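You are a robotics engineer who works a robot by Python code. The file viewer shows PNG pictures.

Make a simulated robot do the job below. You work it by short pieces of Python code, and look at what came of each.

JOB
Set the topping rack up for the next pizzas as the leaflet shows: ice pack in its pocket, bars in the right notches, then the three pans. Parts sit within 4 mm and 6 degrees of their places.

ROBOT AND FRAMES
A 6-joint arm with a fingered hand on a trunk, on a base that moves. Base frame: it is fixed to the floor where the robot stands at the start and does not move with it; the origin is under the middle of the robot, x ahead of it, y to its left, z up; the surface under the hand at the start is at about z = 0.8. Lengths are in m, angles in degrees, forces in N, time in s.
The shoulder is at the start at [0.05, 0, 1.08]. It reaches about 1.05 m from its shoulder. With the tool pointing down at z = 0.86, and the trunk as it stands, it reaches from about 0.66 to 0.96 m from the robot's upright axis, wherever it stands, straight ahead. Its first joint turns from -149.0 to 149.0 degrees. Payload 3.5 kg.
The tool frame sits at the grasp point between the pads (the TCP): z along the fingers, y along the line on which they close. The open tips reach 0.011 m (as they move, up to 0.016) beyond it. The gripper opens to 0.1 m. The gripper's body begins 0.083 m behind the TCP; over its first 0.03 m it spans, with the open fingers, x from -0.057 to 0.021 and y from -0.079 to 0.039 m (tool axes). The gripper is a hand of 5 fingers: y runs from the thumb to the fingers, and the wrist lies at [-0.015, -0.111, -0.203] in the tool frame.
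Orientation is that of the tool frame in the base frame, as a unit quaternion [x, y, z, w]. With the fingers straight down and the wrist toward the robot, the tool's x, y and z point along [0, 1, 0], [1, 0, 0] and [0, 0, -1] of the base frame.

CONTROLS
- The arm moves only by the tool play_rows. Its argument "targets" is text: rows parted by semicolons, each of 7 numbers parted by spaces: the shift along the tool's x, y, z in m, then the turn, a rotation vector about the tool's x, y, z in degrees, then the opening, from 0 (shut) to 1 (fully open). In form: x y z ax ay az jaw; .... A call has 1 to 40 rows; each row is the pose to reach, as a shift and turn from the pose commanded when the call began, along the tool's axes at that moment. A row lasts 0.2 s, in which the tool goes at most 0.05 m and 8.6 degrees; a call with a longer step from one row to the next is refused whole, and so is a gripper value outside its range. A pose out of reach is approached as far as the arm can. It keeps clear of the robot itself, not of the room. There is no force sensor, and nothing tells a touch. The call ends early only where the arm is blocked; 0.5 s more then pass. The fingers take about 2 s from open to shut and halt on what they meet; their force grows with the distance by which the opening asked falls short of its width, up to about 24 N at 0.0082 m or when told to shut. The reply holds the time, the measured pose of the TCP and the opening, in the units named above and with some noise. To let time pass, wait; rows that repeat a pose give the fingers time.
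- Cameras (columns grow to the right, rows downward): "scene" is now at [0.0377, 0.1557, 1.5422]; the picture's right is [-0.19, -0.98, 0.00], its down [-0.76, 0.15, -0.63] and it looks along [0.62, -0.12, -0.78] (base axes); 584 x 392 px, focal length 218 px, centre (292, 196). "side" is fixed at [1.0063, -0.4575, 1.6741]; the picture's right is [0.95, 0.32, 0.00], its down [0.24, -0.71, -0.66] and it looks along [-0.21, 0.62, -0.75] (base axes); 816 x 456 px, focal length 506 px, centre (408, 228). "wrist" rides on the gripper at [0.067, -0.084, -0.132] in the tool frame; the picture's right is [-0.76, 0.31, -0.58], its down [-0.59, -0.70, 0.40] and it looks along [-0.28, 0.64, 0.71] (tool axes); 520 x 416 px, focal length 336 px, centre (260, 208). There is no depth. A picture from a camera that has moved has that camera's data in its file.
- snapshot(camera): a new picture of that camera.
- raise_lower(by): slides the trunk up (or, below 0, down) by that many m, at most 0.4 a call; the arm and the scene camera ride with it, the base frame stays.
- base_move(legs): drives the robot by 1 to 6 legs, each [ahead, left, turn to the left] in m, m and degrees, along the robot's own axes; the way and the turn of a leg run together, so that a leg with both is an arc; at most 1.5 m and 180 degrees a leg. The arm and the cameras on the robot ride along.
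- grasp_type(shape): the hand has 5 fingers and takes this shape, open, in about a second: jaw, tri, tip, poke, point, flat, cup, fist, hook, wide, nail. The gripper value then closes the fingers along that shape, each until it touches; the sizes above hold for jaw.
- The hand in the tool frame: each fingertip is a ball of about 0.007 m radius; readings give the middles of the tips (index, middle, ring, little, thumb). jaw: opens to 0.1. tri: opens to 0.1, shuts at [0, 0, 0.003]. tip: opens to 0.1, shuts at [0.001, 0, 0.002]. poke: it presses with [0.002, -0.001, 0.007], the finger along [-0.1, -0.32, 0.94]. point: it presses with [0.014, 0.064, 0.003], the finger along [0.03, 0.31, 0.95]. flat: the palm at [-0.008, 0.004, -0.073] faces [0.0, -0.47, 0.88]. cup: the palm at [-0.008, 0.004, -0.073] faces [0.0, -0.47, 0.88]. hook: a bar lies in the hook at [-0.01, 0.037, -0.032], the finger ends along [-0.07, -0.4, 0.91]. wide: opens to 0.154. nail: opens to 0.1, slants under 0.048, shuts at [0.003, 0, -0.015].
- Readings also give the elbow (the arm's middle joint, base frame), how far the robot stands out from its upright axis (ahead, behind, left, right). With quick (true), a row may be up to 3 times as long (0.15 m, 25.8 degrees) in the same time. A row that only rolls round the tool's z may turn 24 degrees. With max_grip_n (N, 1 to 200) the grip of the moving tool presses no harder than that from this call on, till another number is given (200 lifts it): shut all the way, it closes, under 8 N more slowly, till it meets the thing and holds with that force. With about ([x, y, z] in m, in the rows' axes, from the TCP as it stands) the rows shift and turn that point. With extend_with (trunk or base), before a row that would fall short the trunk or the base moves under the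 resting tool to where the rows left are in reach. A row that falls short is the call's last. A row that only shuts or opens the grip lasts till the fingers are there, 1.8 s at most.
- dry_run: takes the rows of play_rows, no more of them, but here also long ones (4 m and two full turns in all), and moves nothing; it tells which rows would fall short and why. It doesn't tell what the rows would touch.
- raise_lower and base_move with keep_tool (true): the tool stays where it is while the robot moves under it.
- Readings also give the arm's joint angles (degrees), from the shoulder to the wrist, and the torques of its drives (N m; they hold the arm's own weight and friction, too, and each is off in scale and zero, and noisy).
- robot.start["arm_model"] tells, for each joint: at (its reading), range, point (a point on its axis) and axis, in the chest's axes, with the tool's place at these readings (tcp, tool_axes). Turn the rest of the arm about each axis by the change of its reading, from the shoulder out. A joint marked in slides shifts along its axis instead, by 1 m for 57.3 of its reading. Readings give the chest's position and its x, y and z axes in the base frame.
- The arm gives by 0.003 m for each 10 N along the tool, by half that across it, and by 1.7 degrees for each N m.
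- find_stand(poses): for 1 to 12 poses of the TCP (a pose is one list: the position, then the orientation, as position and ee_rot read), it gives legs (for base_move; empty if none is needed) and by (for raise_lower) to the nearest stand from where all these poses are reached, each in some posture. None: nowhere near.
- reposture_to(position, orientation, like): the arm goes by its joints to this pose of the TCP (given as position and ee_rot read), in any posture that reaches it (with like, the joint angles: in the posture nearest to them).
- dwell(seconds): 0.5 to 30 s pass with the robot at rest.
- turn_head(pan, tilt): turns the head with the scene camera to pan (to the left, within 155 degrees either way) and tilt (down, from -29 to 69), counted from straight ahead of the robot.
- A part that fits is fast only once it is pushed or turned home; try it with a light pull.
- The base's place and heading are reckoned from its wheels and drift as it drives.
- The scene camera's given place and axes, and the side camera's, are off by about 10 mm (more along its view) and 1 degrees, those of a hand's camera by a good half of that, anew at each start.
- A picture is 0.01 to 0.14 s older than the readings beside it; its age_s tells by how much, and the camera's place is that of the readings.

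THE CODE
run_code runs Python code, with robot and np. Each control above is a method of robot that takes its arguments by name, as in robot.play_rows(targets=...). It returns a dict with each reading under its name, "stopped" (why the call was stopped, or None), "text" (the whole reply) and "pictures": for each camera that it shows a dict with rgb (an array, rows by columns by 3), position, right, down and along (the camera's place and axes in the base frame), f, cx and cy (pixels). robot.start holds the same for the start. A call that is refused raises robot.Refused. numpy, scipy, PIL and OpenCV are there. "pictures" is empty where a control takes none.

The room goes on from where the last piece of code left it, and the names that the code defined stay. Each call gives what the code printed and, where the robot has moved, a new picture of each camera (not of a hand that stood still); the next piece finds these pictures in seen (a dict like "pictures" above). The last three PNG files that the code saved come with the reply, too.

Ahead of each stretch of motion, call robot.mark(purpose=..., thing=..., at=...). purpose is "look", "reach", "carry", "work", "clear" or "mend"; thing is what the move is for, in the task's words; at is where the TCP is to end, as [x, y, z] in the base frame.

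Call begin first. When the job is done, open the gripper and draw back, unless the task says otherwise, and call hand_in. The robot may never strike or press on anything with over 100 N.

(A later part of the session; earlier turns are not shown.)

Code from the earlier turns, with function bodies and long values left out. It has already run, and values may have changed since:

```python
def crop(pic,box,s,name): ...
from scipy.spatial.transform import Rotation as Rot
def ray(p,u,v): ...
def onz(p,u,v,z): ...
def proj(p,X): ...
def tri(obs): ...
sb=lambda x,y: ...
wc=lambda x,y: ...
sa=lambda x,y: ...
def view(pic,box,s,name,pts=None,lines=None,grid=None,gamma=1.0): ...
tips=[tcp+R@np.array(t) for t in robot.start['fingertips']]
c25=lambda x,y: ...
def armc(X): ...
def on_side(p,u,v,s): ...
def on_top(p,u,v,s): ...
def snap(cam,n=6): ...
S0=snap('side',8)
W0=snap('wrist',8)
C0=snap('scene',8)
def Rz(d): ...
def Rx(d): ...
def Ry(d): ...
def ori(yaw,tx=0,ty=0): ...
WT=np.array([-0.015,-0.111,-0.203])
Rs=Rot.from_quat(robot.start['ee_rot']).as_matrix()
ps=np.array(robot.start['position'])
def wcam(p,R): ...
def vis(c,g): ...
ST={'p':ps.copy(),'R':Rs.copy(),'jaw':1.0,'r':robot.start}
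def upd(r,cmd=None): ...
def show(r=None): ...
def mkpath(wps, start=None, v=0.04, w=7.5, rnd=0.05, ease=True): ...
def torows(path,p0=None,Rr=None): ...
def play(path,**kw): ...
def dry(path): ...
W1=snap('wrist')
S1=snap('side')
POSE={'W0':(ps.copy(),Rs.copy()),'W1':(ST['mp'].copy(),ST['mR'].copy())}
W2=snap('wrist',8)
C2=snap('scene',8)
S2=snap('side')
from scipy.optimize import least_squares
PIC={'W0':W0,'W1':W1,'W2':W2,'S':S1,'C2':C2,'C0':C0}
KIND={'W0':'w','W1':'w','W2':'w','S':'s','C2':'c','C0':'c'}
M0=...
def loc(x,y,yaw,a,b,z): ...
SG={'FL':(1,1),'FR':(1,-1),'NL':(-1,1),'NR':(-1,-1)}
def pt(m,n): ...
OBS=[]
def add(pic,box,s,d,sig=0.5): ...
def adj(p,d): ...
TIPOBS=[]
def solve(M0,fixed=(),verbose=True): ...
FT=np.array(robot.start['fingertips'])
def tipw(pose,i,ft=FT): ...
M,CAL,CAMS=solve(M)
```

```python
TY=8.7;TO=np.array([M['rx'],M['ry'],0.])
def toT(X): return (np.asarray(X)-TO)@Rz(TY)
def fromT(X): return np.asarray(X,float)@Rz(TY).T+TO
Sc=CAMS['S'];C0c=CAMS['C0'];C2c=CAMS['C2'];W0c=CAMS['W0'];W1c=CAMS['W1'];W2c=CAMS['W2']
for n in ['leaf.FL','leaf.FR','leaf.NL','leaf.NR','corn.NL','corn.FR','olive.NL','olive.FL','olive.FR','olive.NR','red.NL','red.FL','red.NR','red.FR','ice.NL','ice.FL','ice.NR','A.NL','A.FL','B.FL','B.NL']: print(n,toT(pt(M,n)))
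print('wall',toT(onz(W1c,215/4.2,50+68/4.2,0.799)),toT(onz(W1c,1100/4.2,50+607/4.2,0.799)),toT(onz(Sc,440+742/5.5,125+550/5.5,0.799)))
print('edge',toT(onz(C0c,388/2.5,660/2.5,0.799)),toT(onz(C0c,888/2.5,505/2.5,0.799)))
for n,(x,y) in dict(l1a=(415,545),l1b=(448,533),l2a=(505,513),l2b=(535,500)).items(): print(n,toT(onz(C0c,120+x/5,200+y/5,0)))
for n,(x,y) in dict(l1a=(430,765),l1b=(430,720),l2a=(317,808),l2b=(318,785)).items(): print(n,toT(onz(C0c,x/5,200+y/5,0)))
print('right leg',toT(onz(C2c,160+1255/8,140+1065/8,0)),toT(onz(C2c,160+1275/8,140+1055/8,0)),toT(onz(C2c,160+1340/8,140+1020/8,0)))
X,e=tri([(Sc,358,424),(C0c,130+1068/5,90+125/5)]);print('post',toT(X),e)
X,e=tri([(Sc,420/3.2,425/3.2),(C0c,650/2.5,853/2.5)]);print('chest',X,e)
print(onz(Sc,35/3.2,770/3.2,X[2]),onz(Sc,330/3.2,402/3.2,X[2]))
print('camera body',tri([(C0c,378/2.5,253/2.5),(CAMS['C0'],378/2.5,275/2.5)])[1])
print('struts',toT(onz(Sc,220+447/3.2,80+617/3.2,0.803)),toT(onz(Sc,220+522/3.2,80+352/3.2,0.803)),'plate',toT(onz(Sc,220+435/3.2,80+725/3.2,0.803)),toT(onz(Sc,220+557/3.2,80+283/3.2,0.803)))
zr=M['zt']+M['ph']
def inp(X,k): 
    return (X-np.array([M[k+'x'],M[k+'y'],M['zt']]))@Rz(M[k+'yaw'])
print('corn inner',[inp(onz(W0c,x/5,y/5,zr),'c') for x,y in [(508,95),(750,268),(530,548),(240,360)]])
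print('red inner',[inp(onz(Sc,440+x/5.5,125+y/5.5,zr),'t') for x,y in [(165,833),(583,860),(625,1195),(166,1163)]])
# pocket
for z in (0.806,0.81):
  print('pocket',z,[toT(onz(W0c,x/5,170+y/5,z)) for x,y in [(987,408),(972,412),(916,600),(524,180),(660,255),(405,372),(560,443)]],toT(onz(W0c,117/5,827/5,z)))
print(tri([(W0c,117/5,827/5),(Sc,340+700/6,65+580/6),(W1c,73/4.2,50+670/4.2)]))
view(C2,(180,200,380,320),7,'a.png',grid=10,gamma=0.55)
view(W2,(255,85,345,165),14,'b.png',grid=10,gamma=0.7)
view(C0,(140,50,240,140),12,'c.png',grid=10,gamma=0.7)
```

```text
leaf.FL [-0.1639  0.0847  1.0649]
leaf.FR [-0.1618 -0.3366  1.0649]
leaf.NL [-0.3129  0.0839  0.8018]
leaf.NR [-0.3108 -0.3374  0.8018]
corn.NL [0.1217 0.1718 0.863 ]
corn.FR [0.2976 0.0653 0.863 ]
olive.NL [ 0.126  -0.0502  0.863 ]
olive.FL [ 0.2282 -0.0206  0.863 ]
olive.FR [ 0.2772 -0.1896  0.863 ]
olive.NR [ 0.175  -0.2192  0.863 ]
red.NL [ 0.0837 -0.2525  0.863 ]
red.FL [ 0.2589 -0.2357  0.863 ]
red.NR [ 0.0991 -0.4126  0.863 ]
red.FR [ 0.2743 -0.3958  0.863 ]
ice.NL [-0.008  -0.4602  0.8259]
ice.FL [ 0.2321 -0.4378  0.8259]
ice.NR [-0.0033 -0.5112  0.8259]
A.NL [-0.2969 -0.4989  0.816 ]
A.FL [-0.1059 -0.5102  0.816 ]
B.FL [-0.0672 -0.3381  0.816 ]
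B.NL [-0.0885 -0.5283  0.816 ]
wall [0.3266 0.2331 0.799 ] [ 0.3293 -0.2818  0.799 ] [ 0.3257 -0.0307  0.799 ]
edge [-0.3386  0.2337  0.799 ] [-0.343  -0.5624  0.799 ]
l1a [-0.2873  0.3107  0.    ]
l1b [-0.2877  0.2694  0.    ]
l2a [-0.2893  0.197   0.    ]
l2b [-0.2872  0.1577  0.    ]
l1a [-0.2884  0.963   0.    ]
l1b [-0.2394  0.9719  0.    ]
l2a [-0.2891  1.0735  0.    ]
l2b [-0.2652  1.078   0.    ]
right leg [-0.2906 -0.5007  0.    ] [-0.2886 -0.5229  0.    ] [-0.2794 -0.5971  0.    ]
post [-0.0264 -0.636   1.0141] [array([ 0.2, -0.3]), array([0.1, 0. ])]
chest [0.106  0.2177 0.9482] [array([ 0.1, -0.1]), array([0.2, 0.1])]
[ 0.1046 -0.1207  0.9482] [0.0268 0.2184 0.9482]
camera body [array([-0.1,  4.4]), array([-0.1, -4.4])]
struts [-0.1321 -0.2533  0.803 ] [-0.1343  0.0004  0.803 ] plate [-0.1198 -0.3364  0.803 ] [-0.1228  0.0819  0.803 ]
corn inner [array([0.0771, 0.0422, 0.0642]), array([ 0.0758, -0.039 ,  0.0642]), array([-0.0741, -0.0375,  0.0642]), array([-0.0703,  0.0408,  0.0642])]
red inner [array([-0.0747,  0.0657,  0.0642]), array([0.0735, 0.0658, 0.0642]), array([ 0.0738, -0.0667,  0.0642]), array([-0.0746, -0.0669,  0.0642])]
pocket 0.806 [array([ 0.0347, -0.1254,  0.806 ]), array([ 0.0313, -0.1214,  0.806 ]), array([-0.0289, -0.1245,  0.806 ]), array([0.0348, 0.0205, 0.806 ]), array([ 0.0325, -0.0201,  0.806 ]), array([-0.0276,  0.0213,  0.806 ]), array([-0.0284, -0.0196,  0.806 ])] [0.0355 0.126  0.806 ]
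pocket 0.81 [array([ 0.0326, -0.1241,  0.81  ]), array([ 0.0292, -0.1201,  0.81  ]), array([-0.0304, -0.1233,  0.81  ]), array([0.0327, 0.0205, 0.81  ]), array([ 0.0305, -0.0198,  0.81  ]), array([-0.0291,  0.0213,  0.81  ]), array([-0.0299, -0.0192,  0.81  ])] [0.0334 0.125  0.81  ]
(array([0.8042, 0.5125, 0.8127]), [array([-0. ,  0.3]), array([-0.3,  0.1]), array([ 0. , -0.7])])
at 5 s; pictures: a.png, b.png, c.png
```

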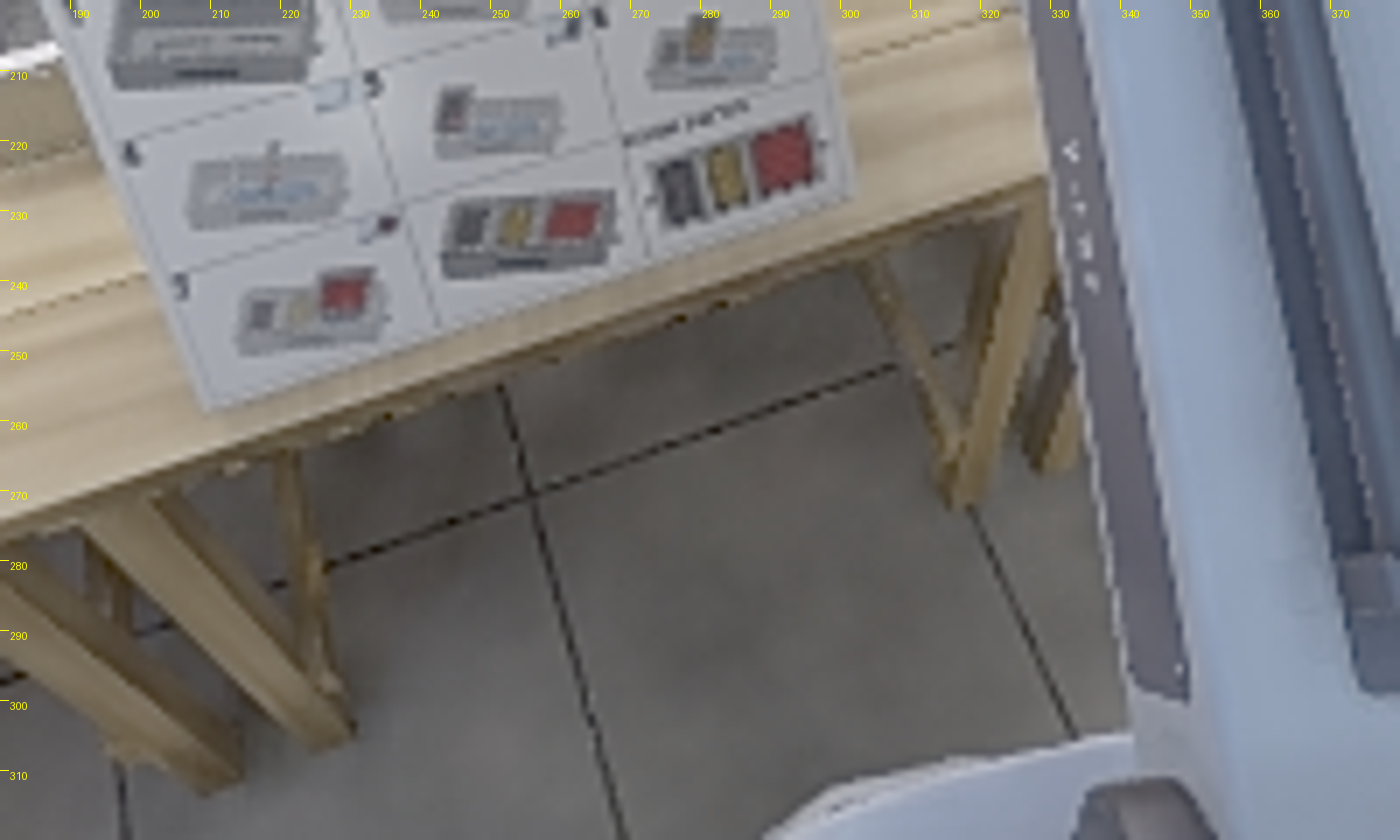

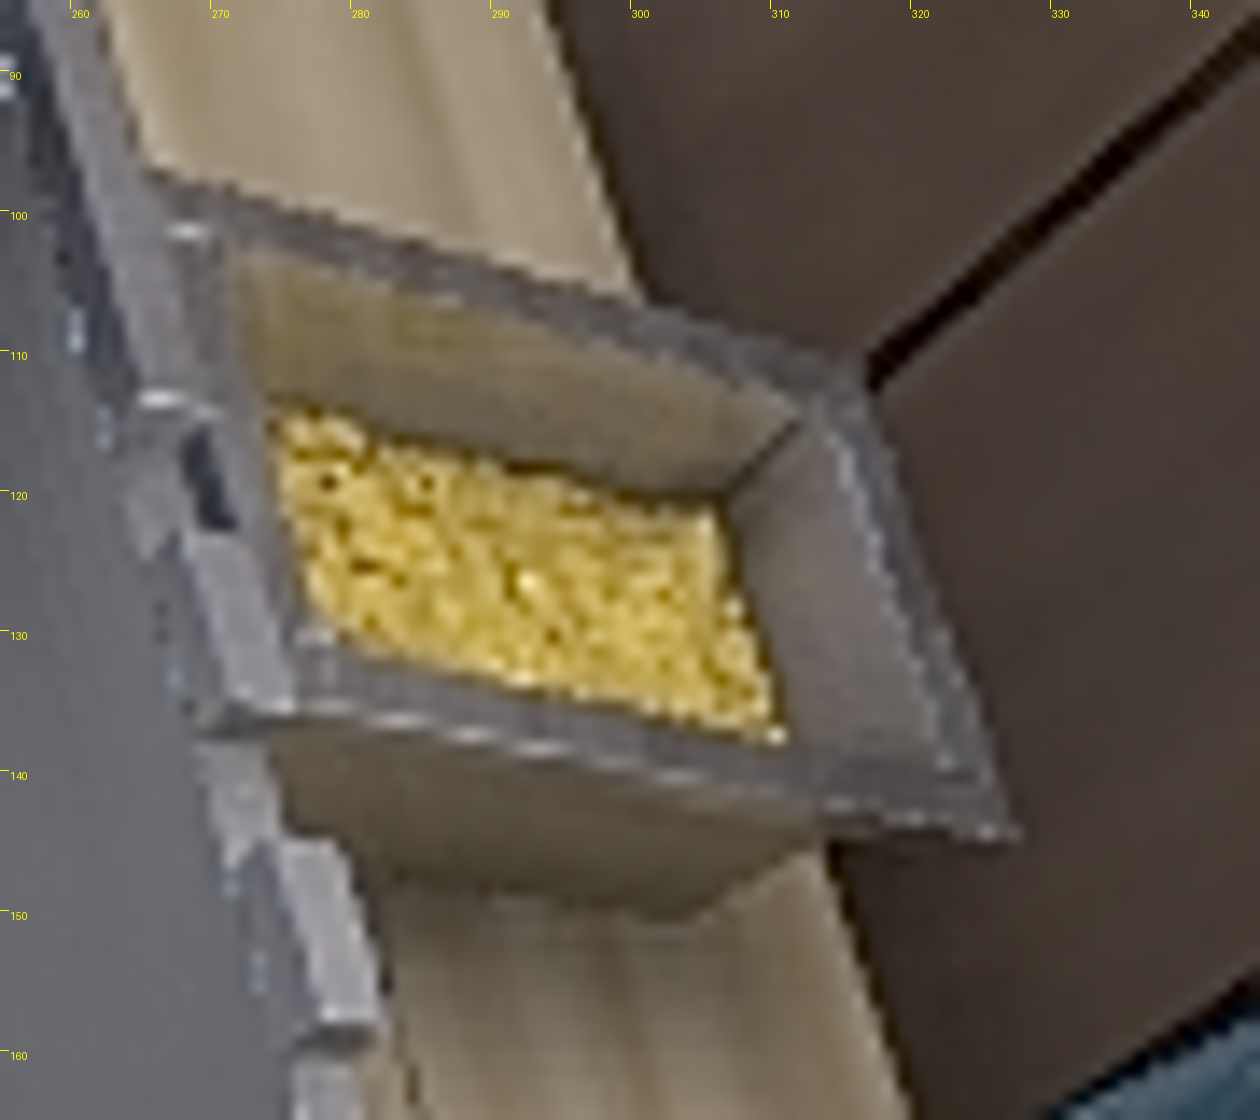

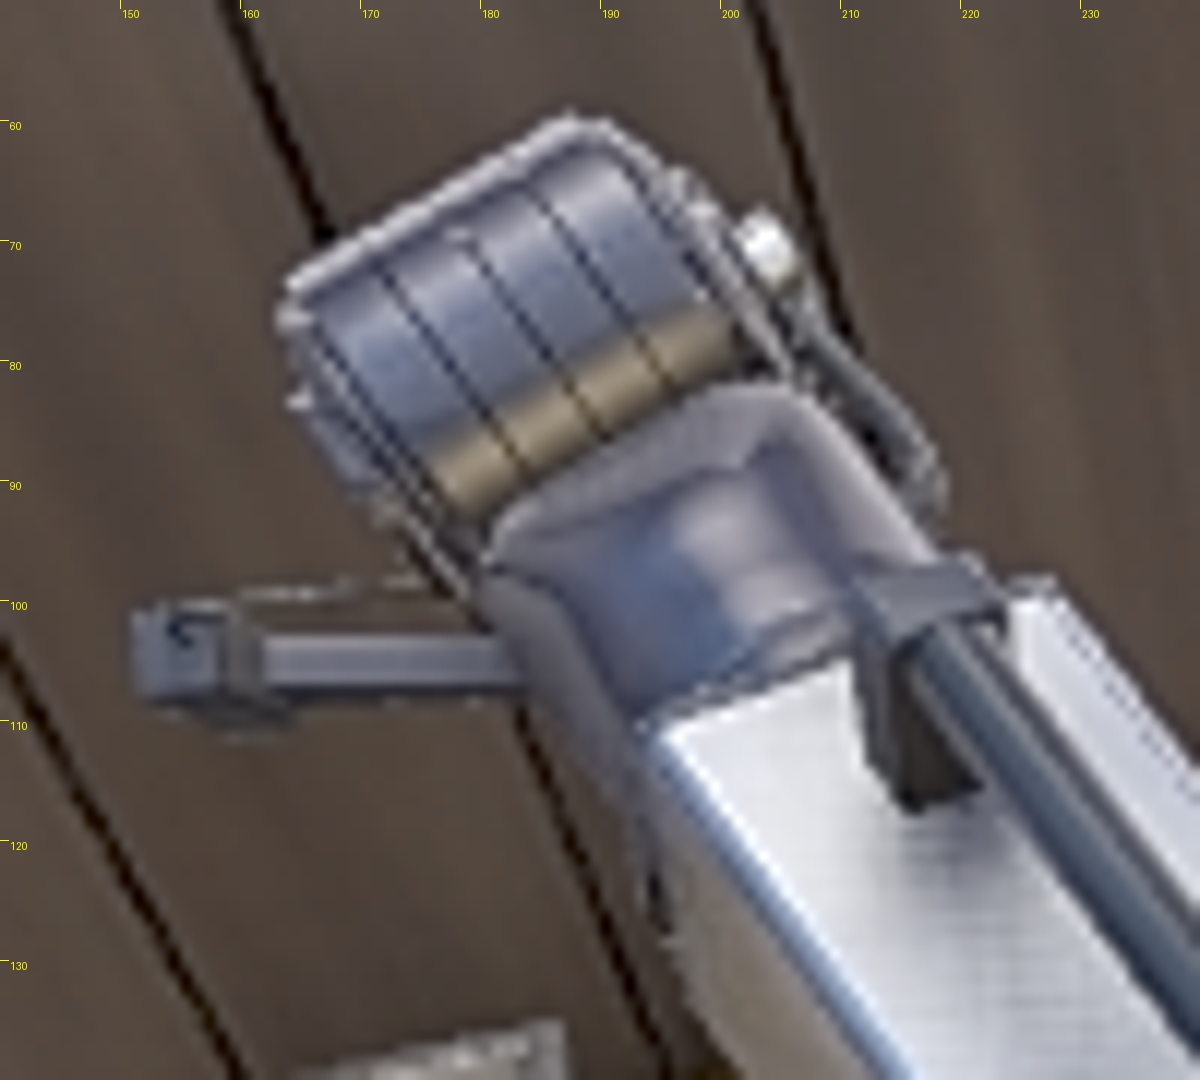

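```python
def seg(a,b,d=0.005):
    a=np.array(a,float);b=np.array(b,float);n=max(2,int(np.linalg.norm(b-a)/d)+1);return a+(b-a)*np.linspace(0,1,n)[:,None]
def quad(a,b,c,d_,d=0.01):
    A=seg(a,b,d);D=np.array(d_)+(np.array(c)-np.array(d_))*np.linspace(0,1,len(A))[:,None];return np.concatenate([seg(x,y,d) for x,y in zip(A,D)])
def rect(x,y,yaw,ha,hb,z):
    c=[loc(x,y,yaw,sa*ha,sb_*hb,z) for sa,sb_ in((1,1),(1,-1),(-1,-1),(-1,1))];return np.concatenate([seg(c[i],c[(i+1)%4]) for i in range(4)])
def objT(k): 
    q=toT([M[k+'x'],M[k+'y'],0]);return q[0],q[1],M[k+'yaw']-TY
OB={}
OB['leaf']=np.concatenate([quad((-0.161,0.086,1.067),(-0.160,-0.338,1.067),(-0.311,-0.338,0.80),(-0.312,0.086,0.80),0.008)]+[seg((-0.21,b,0.975),(-0.132,b,0.80)) for b in(0,-0.253)])
OB['mill']=np.concatenate([rect(-0.026,-0.638,0,0.012,0.012,z) for z in np.arange(0.8,1.02,0.01)]+[rect(-0.026,-0.74,0,0.09,0.09,z) for z in(0.9,0.95,0.98)])
OB['rack']=np.concatenate([rect(0,0,0,0.091,0.1925,z) for z in(0.82,0.85,0.875,0.894)]+[rect(0,0,0,0.0775,0.179,z) for z in(0.82,0.85,0.875,0.894)])
OB['wall']=quad((0.327,-0.7,0.8),(0.327,0.4,0.8),(0.327,0.4,1.3),(0.327,-0.7,1.3),0.02)
for k,n,hb in(('c','corn',0.054),('o','olive',0.054),('t','red',0.081)): OB[n]=rect(*objT(k),0.088,hb,0.863)
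def dcap(Pp,a,b,r):
    a=np.array(a);d=np.array(b)-a;t=np.clip((Pp-a)@d/max(d@d,1e-9),0,1);return np.linalg.norm(Pp-a-t[:,None]*d,axis=1)-r
def dbox(Q,lo,hi):
    c=(np.array(lo)+hi)/2;h=(np.array(hi)-lo)/2;q=np.abs(Q-c)-h;return np.linalg.norm(np.maximum(q,0),axis=1)+np.minimum(q.max(1),0)
def joints(st,p,R,shz=1.216):
    sh=np.array([st[0]+0.0506*np.cos(np.radians(st[2])),st[1]+0.0506*np.sin(np.radians(st[2])),shz]);w=p+R@WT;d=w-sh;L=np.linalg.norm(d);e=d/L
    s=np.cross(e,[0,0,1]);s/=np.linalg.norm(s);u=np.cross(s,e);h=R@np.array([0,.6,.8])
    j6=np.degrees(np.arccos(h@e));j5=np.degrees(np.arctan2(-h@s,-h@u));ax6=np.cross(e,h);ax6/=np.linalg.norm(ax6)
    j7=np.degrees(np.arctan2(np.cross(ax6,R[:,0])@h,ax6@R[:,0]))
    return sh,w,L,e,s,u,j5,j6,j7
def clear(st,p,R,gap=0.06,names=None,shz=1.216):
    p=np.array(p,float);sh,w,L,e,s,u,j5,j6,j7=joints(st,p,R,shz);out={}
    for n in names or OB:
        Pp=OB[n];Q=(Pp-sh)@np.stack([e,s,u],1);T=(Pp-p)@R
        D={'boom':dbox(Q,(0,-.047,-.05),(.365,.047,.05)),'slide':dbox(Q,(.3,-.037,-.038),(L-.1,.037,.038)),'roll':dcap(Q,(L-.1,0,0),(L,0,0),.038),'wrist':dcap(Q,(L,0,0),(L,0,0),.053),
           'link':dcap(T,WT,(-.015,-.055,-.128),.036),'cam':np.minimum(dcap(T,(.07,-.088,-.138),(.076,-.1,-.152),.02),dcap(T,(.076,-.1,-.152),(-.015,-.075,-.155),.01)),
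           'palm':np.min([dcap(T,(x,-.045,-.112),(x,.022,-.08),.018) for x in(.005,-.017,-.04)],0),
           'thumb':np.minimum(dcap(T,(0.003,-.035,-.095),(0,-gap/2-.015,-.03),.014),dcap(T,(0,-gap/2-.015,-.03),(0,-gap/2-.008,.003),.008)),
           'fing':np.min([np.minimum(dcap(T,(x*1.1,.027,-.075),(x,gap/2+.015,-.035),.009),dcap(T,(x,gap/2+.015,-.035),(x,gap/2+.007,z),.007)) for x,z in((.006,.002),(-.011,.005),(-.028,0),(-.043,-.016))],0)}
        k=min(D,key=lambda k:D[k].min());out[n]=(round(float(D[k].min())*1000),k)
    return dict(L=round(L,3),j5=round(j5),j6=round(j6),j7=round(j7),**{k:v for k,v in out.items() if v[0]<60})
LEGS=np.concatenate([rect(-0.266,b,0,0.022,0.022,0) for b in(0.177,0.29,-0.505,-0.62,0.98,1.095)])
def legclear(st): return round(float(np.linalg.norm(LEGS[:,:2]-np.array(st[:2]),axis=1).min()-0.311)*1000)
st0=(*toT([0,0,0])[:2],-TY);print(st0)
print(clear(st0,toT(POSE['W2'][0]),Rz(-TY)@POSE['W2'][1]),clear(st0,toT(ps),Rz(-TY)@Rs,shz=1.08))
for k in 'iABcot': print(k,np.round(objT(k),4))
ia,ib,iy=objT('i');Aa,Ab,Ay=objT('A');Ba,Bb,By=objT('B')
for st in [(-0.65,-0.47,0),(-0.65,-0.42,0),(-0.65,-0.38,0),(-0.62,-0.33,0),(-0.68,-0.45,0)]:
    print(st,legclear(st))
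    print('  ice',clear(st,loc(ia,ib,iy,-0.012,0,0.82),ori(iy-90),0.075))
    print('  A l',clear(st,(Aa,Ab,0.815),ori(Ay-90),0.04));print('  A r',clear(st,(Aa,Ab,0.815),ori(Ay+90),0.04))
    print('  B n',clear(st,(Ba,Bb,0.815),ori(By-90),0.04));print('  B f',clear(st,(Ba,Bb,0.815),ori(By+90),0.04))
    for b in(0.081,-0.027):
        for y in(90,-90): print('  place',b,y,clear(st,(0,b,0.897),ori(y),0.03,['leaf']))
for st in [(-0.65,0.35,0),(-0.65,0.3,0),(-0.65,0.4,0),(-0.62,0.45,0),(-0.66,0.38,-15)]:
    print(st,legclear(st))
    for tx in(0,-6): print('  ice place',tx,clear(st,(0,0.012,0.826),ori(180,tx),0.06))
```

```text
(np.float64(-0.8407993936000987), np.float64(-0.26077532838035), -8.7)
{'L': np.float64(0.528), 'j5': 33, 'j6': 92, 'j7': -60} {'L': np.float64(0.639), 'j5': -17, 'j6': 79, 'j7': 27, 'leaf': (41, 'thumb')}
i [ 0.1144 -0.4745  5.3294]
A [-0.202  -0.5149 -3.3588]
B [-0.0675 -0.4344 83.6072]
c [ 0.2096  0.1185 -0.0604]
o [  0.2016  -0.1199 -73.8393]
t [ 0.179  -0.3241  5.48  ]
(-0.65, -0.47, 0) 51
  ice {'L': np.float64(0.711), 'j5': -38, 'j6': 79, 'j7': 102, 'leaf': (27, 'slide'), 'red': (-1, 'thumb')}
  A l {'L': np.float64(0.442), 'j5': -37, 'j6': 76, 'j7': 116, 'leaf': (15, 'wrist')}
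  A r {'L': np.float64(0.478), 'j5': 35, 'j6': 81, 'j7': -118, 'mill': (36, 'wrist')}
  B n {'L': np.float64(0.465), 'j5': -13, 'j6': 29, 'j7': 21, 'leaf': (32, 'cam')}
  B f {'L': np.float64(0.675), 'j5': 6, 'j6': 109, 'j7': -170}
  place 0.081 90 {'L': np.float64(0.765), 'j5': 33, 'j6': 62, 'j7': -65, 'leaf': (23, 'slide')}
  place 0.081 -90 {'L': np.float64(0.891), 'j5': -25, 'j6': 110, 'j7': 136, 'leaf': (18, 'slide')}
  place -0.027 90 {'L': np.float64(0.708), 'j5': 35, 'j6': 66, 'j7': -72, 'leaf': (24, 'slide')}
  place -0.027 -90 {'L': np.float64(0.814), 'j5': -27, 'j6': 107, 'j7': 131, 'leaf': (18, 'slide')}
(-0.65, -0.42, 0) 56
  ice {'L': np.float64(0.706), 'j5': -38, 'j6': 77, 'j7': 99, 'leaf': (10, 'slide'), 'red': (-1, 'thumb')}
  A l {'L': np.float64(0.437), 'j5': -39, 'j6': 72, 'j7': 111, 'leaf': (15, 'wrist')}
  A r {'L': np.float64(0.497), 'j5': 34, 'j6': 84, 'j7': -122, 'mill': (36, 'wrist')}
  B n {'L': np.float64(0.465), 'j5': -5, 'j6': 28, 'j7': 8, 'leaf': (32, 'cam')}
  B f {'L': np.float64(0.674), 'j5': 3, 'j6': 110, 'j7': -175, 'leaf': (53, 'slide')}
  place 0.081 90 {'L': np.float64(0.737), 'j5': 34, 'j6': 64, 'j7': -68, 'leaf': (24, 'slide')}
  place 0.081 -90 {'L': np.float64(0.854), 'j5': -26, 'j6': 109, 'j7': 134, 'leaf': (19, 'slide')}
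  place -0.027 90 {'L': np.float64(0.686), 'j5': 36, 'j6': 68, 'j7': -76, 'leaf': (24, 'slide')}
  place -0.027 -90 {'L': np.float64(0.78), 'j5': -28, 'j6': 106, 'j7': 129, 'leaf': (19, 'slide')}
(-0.65, -0.38, 0) 65
  ice {'L': np.float64(0.704), 'j5': -38, 'j6': 75, 'j7': 96, 'leaf': (-4, 'slide'), 'red': (-1, 'thumb')}
  A l {'L': np.float64(0.437), 'j5': -40, 'j6': 69, 'j7': 107, 'leaf': (15, 'wrist')}
  A r {'L': np.float64(0.515), 'j5': 32, 'j6': 87, 'j7': -125, 'mill': (36, 'wrist')}
  B n {'L': np.float64(0.468), 'j5': 2, 'j6': 28, 'j7': -3, 'leaf': (32, 'cam')}
  B f {'L': np.float64(0.676), 'j5': 1, 'j6': 110, 'j7': -178, 'leaf': (39, 'slide')}
  place 0.081 90 {'L': np.float64(0.717), 'j5': 35, 'j6': 65, 'j7': -71, 'leaf': (24, 'slide')}
  place 0.081 -90 {'L': np.float64(0.826), 'j5': -27, 'j6': 108, 'j7': 132, 'leaf': (20, 'slide')}
  place -0.027 90 {'L': np.float64(0.67), 'j5': 37, 'j6': 69, 'j7': -79, 'leaf': (25, 'slide')}
  place -0.027 -90 {'L': np.float64(0.755), 'j5': -29, 'j6': 104, 'j7': 127, 'leaf': (19, 'slide')}
(-0.62, -0.33, 0) 55
  ice {'L': np.float64(0.676), 'j5': -39, 'j6': 72, 'j7': 93, 'leaf': (-12, 'slide'), 'red': (-1, 'thumb')}
  A l {'L': np.float64(0.416), 'j5': -42, 'j6': 63, 'j7': 102, 'leaf': (15, 'wrist')}
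  A r {'L': np.float64(0.518), 'j5': 29, 'j6': 91, 'j7': -131, 'mill': (36, 'wrist')}
  B n {'L': np.float64(0.45), 'j5': 12, 'j6': 28, 'j7': -17, 'leaf': (32, 'cam')}
  B f {'L': np.float64(0.653), 'j5': -2, 'j6': 109, 'j7': 177, 'leaf': (21, 'slide')}
  place 0.081 90 {'L': np.float64(0.667), 'j5': 36, 'j6': 66, 'j7': -74, 'leaf': (25, 'slide')}
  place 0.081 -90 {'L': np.float64(0.77), 'j5': -27, 'j6': 107, 'j7': 131, 'leaf': (22, 'slide')}
  place -0.027 90 {'L': np.float64(0.626), 'j5': 37, 'j6': 71, 'j7': -82, 'leaf': (26, 'slide')}
  place -0.027 -90 {'L': np.float64(0.702), 'j5': -30, 'j6': 103, 'j7': 126, 'leaf': (20, 'slide')}
(-0.68, -0.45, 0) 82
  ice {'L': np.float64(0.737), 'j5': -38, 'j6': 79, 'j7': 100, 'leaf': (19, 'slide'), 'red': (-1, 'thumb')}
  A l {'L': np.float64(0.466), 'j5': -38, 'j6': 76, 'j7': 113, 'leaf': (15, 'wrist')}
  A r {'L': np.float64(0.51), 'j5': 35, 'j6': 82, 'j7': -118, 'mill': (36, 'wrist')}
  B n {'L': np.float64(0.492), 'j5': -10, 'j6': 30, 'j7': 15, 'leaf': (32, 'cam')}
  B f {'L': np.float64(0.703), 'j5': 5, 'j6': 110, 'j7': -172}
  place 0.081 90 {'L': np.float64(0.778), 'j5': 34, 'j6': 64, 'j7': -68, 'leaf': (22, 'slide')}
  place 0.081 -90 {'L': np.float64(0.896), 'j5': -26, 'j6': 109, 'j7': 134, 'leaf': (18, 'slide')}
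  place -0.027 90 {'L': np.float64(0.725), 'j5': 36, 'j6': 67, 'j7': -74, 'leaf': (23, 'slide')}
  place -0.027 -90 {'L': np.float64(0.822), 'j5': -28, 'j6': 106, 'j7': 129, 'leaf': (17, 'slide')}
(-0.65, 0.35, 0) 53
  ice place 0 {'L': np.float64(0.802), 'j5': -15, 'j6': 110, 'j7': 155, 'leaf': (22, 'slide'), 'rack': (19, 'thumb')}
  ice place -6 {'L': np.float64(0.824), 'j5': -18, 'j6': 115, 'j7': 154, 'leaf': (27, 'slide'), 'rack': (16, 'thumb')}
(-0.65, 0.3, 0) 51
  ice place 0 {'L': np.float64(0.784), 'j5': -13, 'j6': 111, 'j7': 158, 'leaf': (5, 'slide'), 'rack': (19, 'thumb')}
  ice place -6 {'L': np.float64(0.805), 'j5': -15, 'j6': 116, 'j7': 158, 'leaf': (10, 'slide'), 'rack': (16, 'thumb')}
(-0.65, 0.4, 0) 62
  ice place 0 {'L': np.float64(0.824), 'j5': -17, 'j6': 110, 'j7': 151, 'leaf': (37, 'slide'), 'rack': (19, 'thumb')}
  ice place -6 {'L': np.float64(0.845), 'j5': -20, 'j6': 115, 'j7': 151, 'leaf': (43, 'slide'), 'rack': (16, 'thumb')}
(-0.62, 0.45, 0) 49
  ice place 0 {'L': np.float64(0.823), 'j5': -19, 'j6': 108, 'j7': 147, 'leaf': (57, 'slide'), 'rack': (19, 'thumb')}
  ice place -6 {'L': np.float64(0.843), 'j5': -22, 'j6': 113, 'j7': 147, 'rack': (16, 'thumb')}
(-0.66, 0.38, -15) 67
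  ice place 0 {'L': np.float64(0.82), 'j5': -16, 'j6': 110, 'j7': 154, 'leaf': (25, 'slide'), 'rack': (19, 'thumb')}
  ice place -6 {'L': np.float64(0.841), 'j5': -18, 'j6': 115, 'j7': 153, 'leaf': (31, 'slide'), 'rack': (16, 'thumb')}
at 5 s; pictures: none, as the robot has not moved
```

```python
def ontool(cam,pose,u,v,x):
    o,d=ray(cam,u,v);o=pose[1].T@(o-pose[0]);d=pose[1].T@d;return o+d*(x-o[0])/d[0]
b9=lambda x,y:(310+x/9,20+y/9)
for n,xy,x in [('tip',(333,648),0),('IP',(318,570),0),('IPout',(277,565),0),('prox out',(298,490),0),('prox in',(388,500),0),('MCP',(365,425),0),('MCPout',(318,410),0),('MCPtop out',(325,375),0),
  ('ring knuckle',(662,450),-0.033),('ring pip',(765,635),-0.03),('ring dip',(785,765),-0.028),('mid knuckle',(740,385),-0.012),('mid pip',(850,600),-0.011),('little kn',(575,490),-0.048)]:
    print(n,ontool(Sc,POSE['W0'],*b9(*xy),x))
def tri_tool(obs):
    A=np.zeros((3,3));b=np.zeros(3)
    for c,pose,u,v in obs:
        o,d=ray(c,u,v);o=pose[1].T@(o-pose[0]);d=pose[1].T@d;Mx=np.eye(3)-np.outer(d,d);A+=Mx;b+=Mx@o
    return np.linalg.solve(A,b)
print('IP',tri_tool([(Sc,POSE['W0'],*b9(318,570)),(Sc,POSE['W2'],180+365/9,70+700/9),(W2c,POSE['W2'],238,410)]))
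print('MCP',tri_tool([(Sc,POSE['W0'],*b9(360,445)),(Sc,POSE['W2'],180+378/9,70+470/9),(W2c,POSE['W2'],318,368)]))
def edges(k):
    if k=='rack':
        L=[[pt(M,'rack.'+c) for c in('FL','FR','NR','NL','FL')],[pt(M,'racki.'+c) for c in('FL','FR','NR','NL','FL')]]
        return L
    return [[pt(M,k+'.'+c) for c in('FL','FR','NR','NL','FL')]]
allE=sum([edges(k) for k in('rack','corn','olive','red','A','B','ice','iceb','leaf')],[])
Sc['rgb']=S1['rgb']
view(Sc,(225,260,570,420),4.5,'a.png',lines=allE)
view(C2c,(225,130,335,200),13,'b.png',lines=allE)
view(W2c,(190,330,390,416),7,'c.png',lines=allE,gamma=0.8)
```

```text
tip [ 0.     -0.0587  0.0026]
IP [ 0.     -0.0603 -0.0161]
IPout [-0.     -0.0697 -0.0154]
prox out [ 0.     -0.0629 -0.0346]
prox in [ 0.     -0.0426 -0.0363]
MCP [ 0.     -0.0462 -0.0528]
MCPout [ 0.     -0.0564 -0.0543]
MCPtop out [ 0.     -0.0541 -0.0626]
ring knuckle [-0.033   0.0318 -0.0816]
ring pip [-0.03    0.0508 -0.0429]
ring dip [-0.028   0.0538 -0.0118]
mid knuckle [-0.012   0.0401 -0.0851]
mid pip [-0.011   0.0619 -0.0414]
little kn [-0.048   0.0197 -0.0794]
IP [ 0.0021 -0.0605 -0.0151]
MCP [ 0.0005 -0.0464 -0.0515]
at 5 s; pictures: a.png, b.png, c.png
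```

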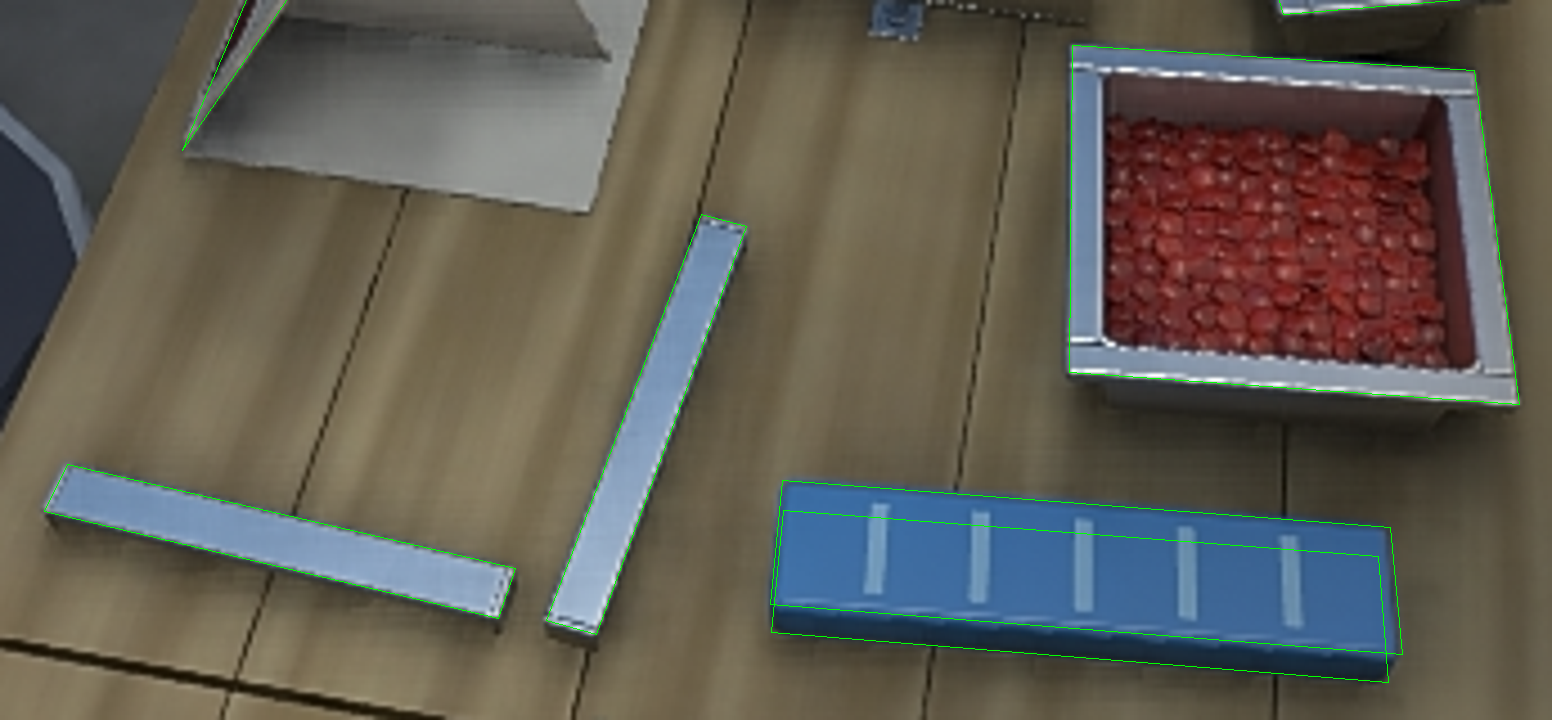

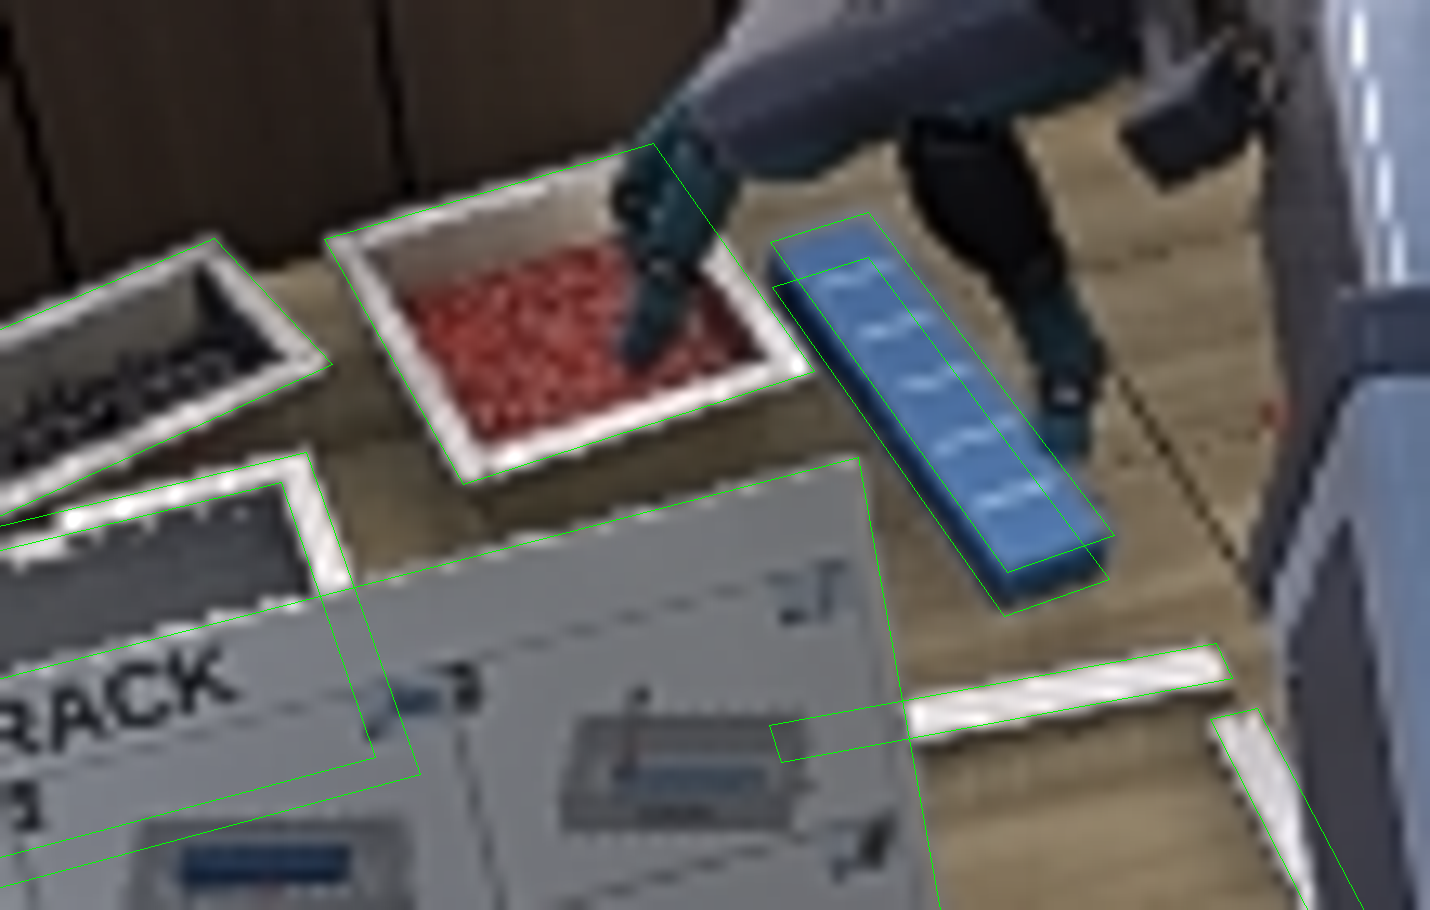

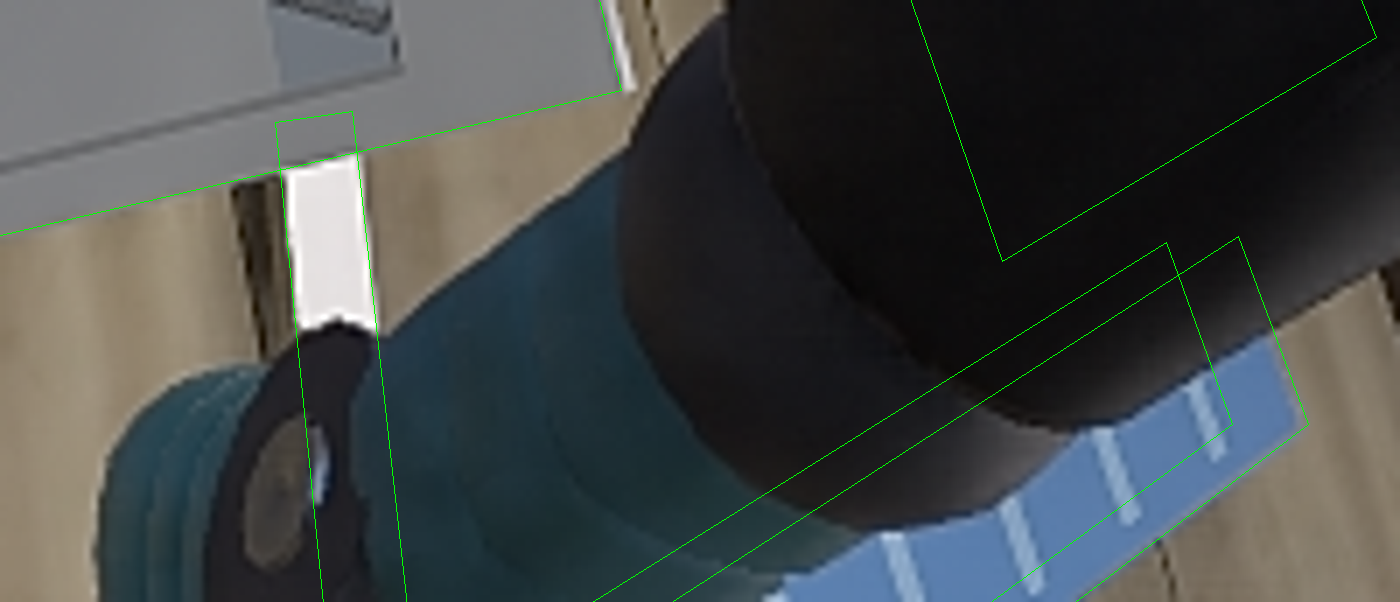

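```python
# everything from here on in the table frame T (origin rack centre at floor level)
MT=dict(M)
for k in 'rcotABil':
    q=toT([M[k+'x'],M[k+'y'],0]);MT[k+'x'],MT[k+'y']=q[:2];MT[k+'yaw']=M[k+'yaw']-TY
FR={'yaw':-TY,'t':-Rz(-TY)@TO}
def o2t(p,R=None,F=None):
    F=F or FR;Q=Rz(F['yaw']);return (Q@np.asarray(p)+F['t']) if R is None else (Q@np.asarray(p)+F['t'],Q@R)
def t2o(p,R=None):
    Q=Rz(FR['yaw']).T;return (Q@(np.asarray(p,float)-FR['t'])) if R is None else (Q@(np.asarray(p,float)-FR['t']),Q@R)
def camT(pic,kind,F=None):
    q=adj(pic,CAL[kind]);F={'yaw':-TY,'t':-Rz(-TY)@TO} if kind=='s' else (F or FR)
    Q=Rz(F['yaw']);q['position']=Q@q['position']+F['t']
    for k in('right','down','along'): q[k]=Q@q[k]
    return q
def stand():
    x,y,h=ST['r']['robot x, y, heading'];q=o2t([x,y,0]);return (q[0],q[1],h+FR['yaw'])
def here(meas=True): return o2t(ST['mp'],ST['mR']) if meas else o2t(ST['p'],ST['R'])
def plan(wps,**kw): return mkpath([(*t2o(p,R),j) for p,R,j in wps],**kw)
def check(path,names=None,st=None,gap=None):
    st=st or stand();worst={};Ls=[];js=[]
    for i,(p,R,j) in enumerate(path):
        c=clear(st,*o2t(p,R),gap=gap if gap is not None else 0.1*j,names=names,shz=ST['r']['chest position'][2]);Ls.append(c['L']);js.append((c['j5'],c['j6'],c['j7']))
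        for k,v in c.items():
            if k in OB and (k not in worst or v[0]<worst[k][0]): worst[k]=(*v,i)
    js=np.array(js);print('rows',len(path),'L',min(Ls),max(Ls),'j6',js[:,1].min(),js[:,1].max(),'j7',js[:,2].min(),js[:,2].max(),worst)
def drive(a,b,turn=0,**kw):
    s=stand();d=Rz(-s[2])@np.array([a-s[0],b-s[1],0]);print('leg',d[:2])
    r=robot.base_move(legs=[[float(d[0]),float(d[1]),turn]],**kw);upd(r);print(r.get('stopped'),'stand',np.round(stand(),4));return r
def mark(purpose,thing,pT): robot.mark(purpose=purpose,thing=thing,at=[round(float(x),3) for x in t2o(pT)])
ia,ib,iy=MT['ix'],MT['iy'],MT['iyaw']
gI=loc(ia,ib,iy,-0.008,0,0.821)
mark('reach','ice pack',gI)
drive(-0.67,-0.485)
path=plan([(gI+[0,0,0.10],ori(iy-90,5),0.72)])
check(path);dry(path)
```

```text
leg [ 0.2042 -0.1965]
None stand [-0.6711 -0.4868 -8.7   ]
rows 20 L 0.507 0.718 j6 61 89 j7 -56 97 {'red': (54, 'thumb', 19)}
every row is in reach
fingertips at the last pose, as now bent (base frame): [[0.988, -0.12, 0.916], [0.972, -0.126, 0.912], [0.955, -0.131, 0.916], [0.94, -0.132, 0.937], [0.954, -0.012, 0.923]]
at 7 s; pictures: scene, wrist, side
```

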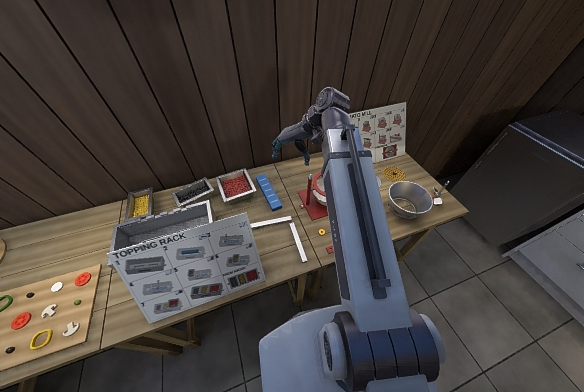

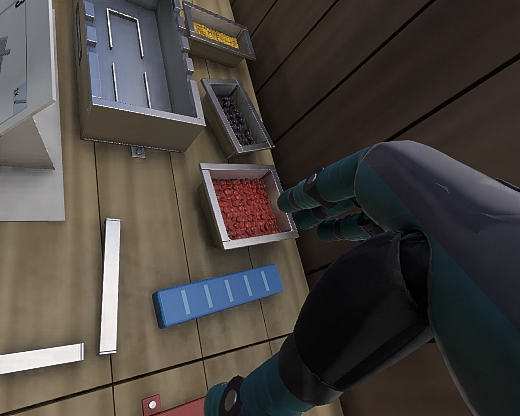

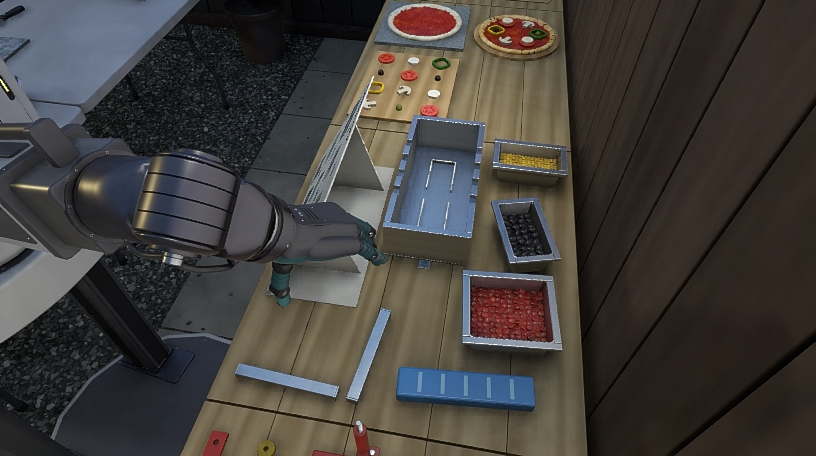

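```python
W3=snap('wrist',8);C3=snap('scene',8);S3=snap('side',4);POSE['W3']=(ST['mp'].copy(),ST['mR'].copy());FT3=np.array(ST['r']['fingertips'])
def edgesT(k,m=None):
    m=m or MT
    if k=='rack': return [[pt(m,'rack.'+c) for c in('FL','FR','NR','NL','FL')],[pt(m,'racki.'+c) for c in('FL','FR','NR','NL','FL')]]
    return [[pt(m,k+'.'+c) for c in('FL','FR','NR','NL','FL')]]
def E(*ks): return sum([edgesT(k) for k in ks],[])
ALL=('rack','corn','olive','red','A','B','ice','leaf')
view(camT(W3,'w'),(40,0,320,190),5.5,'a.png',grid=10,gamma=0.8)
view(camT(W3,'w'),(0,150,320,390),4.8,'b.png',grid=10,gamma=0.8)
view(camT(W3,'w'),(0,0,330,400),3.4,'c.png',lines=E(*ALL[:-1]),gamma=0.8)
```

```text
at 7 s; pictures: a.png, b.png, c.png
```

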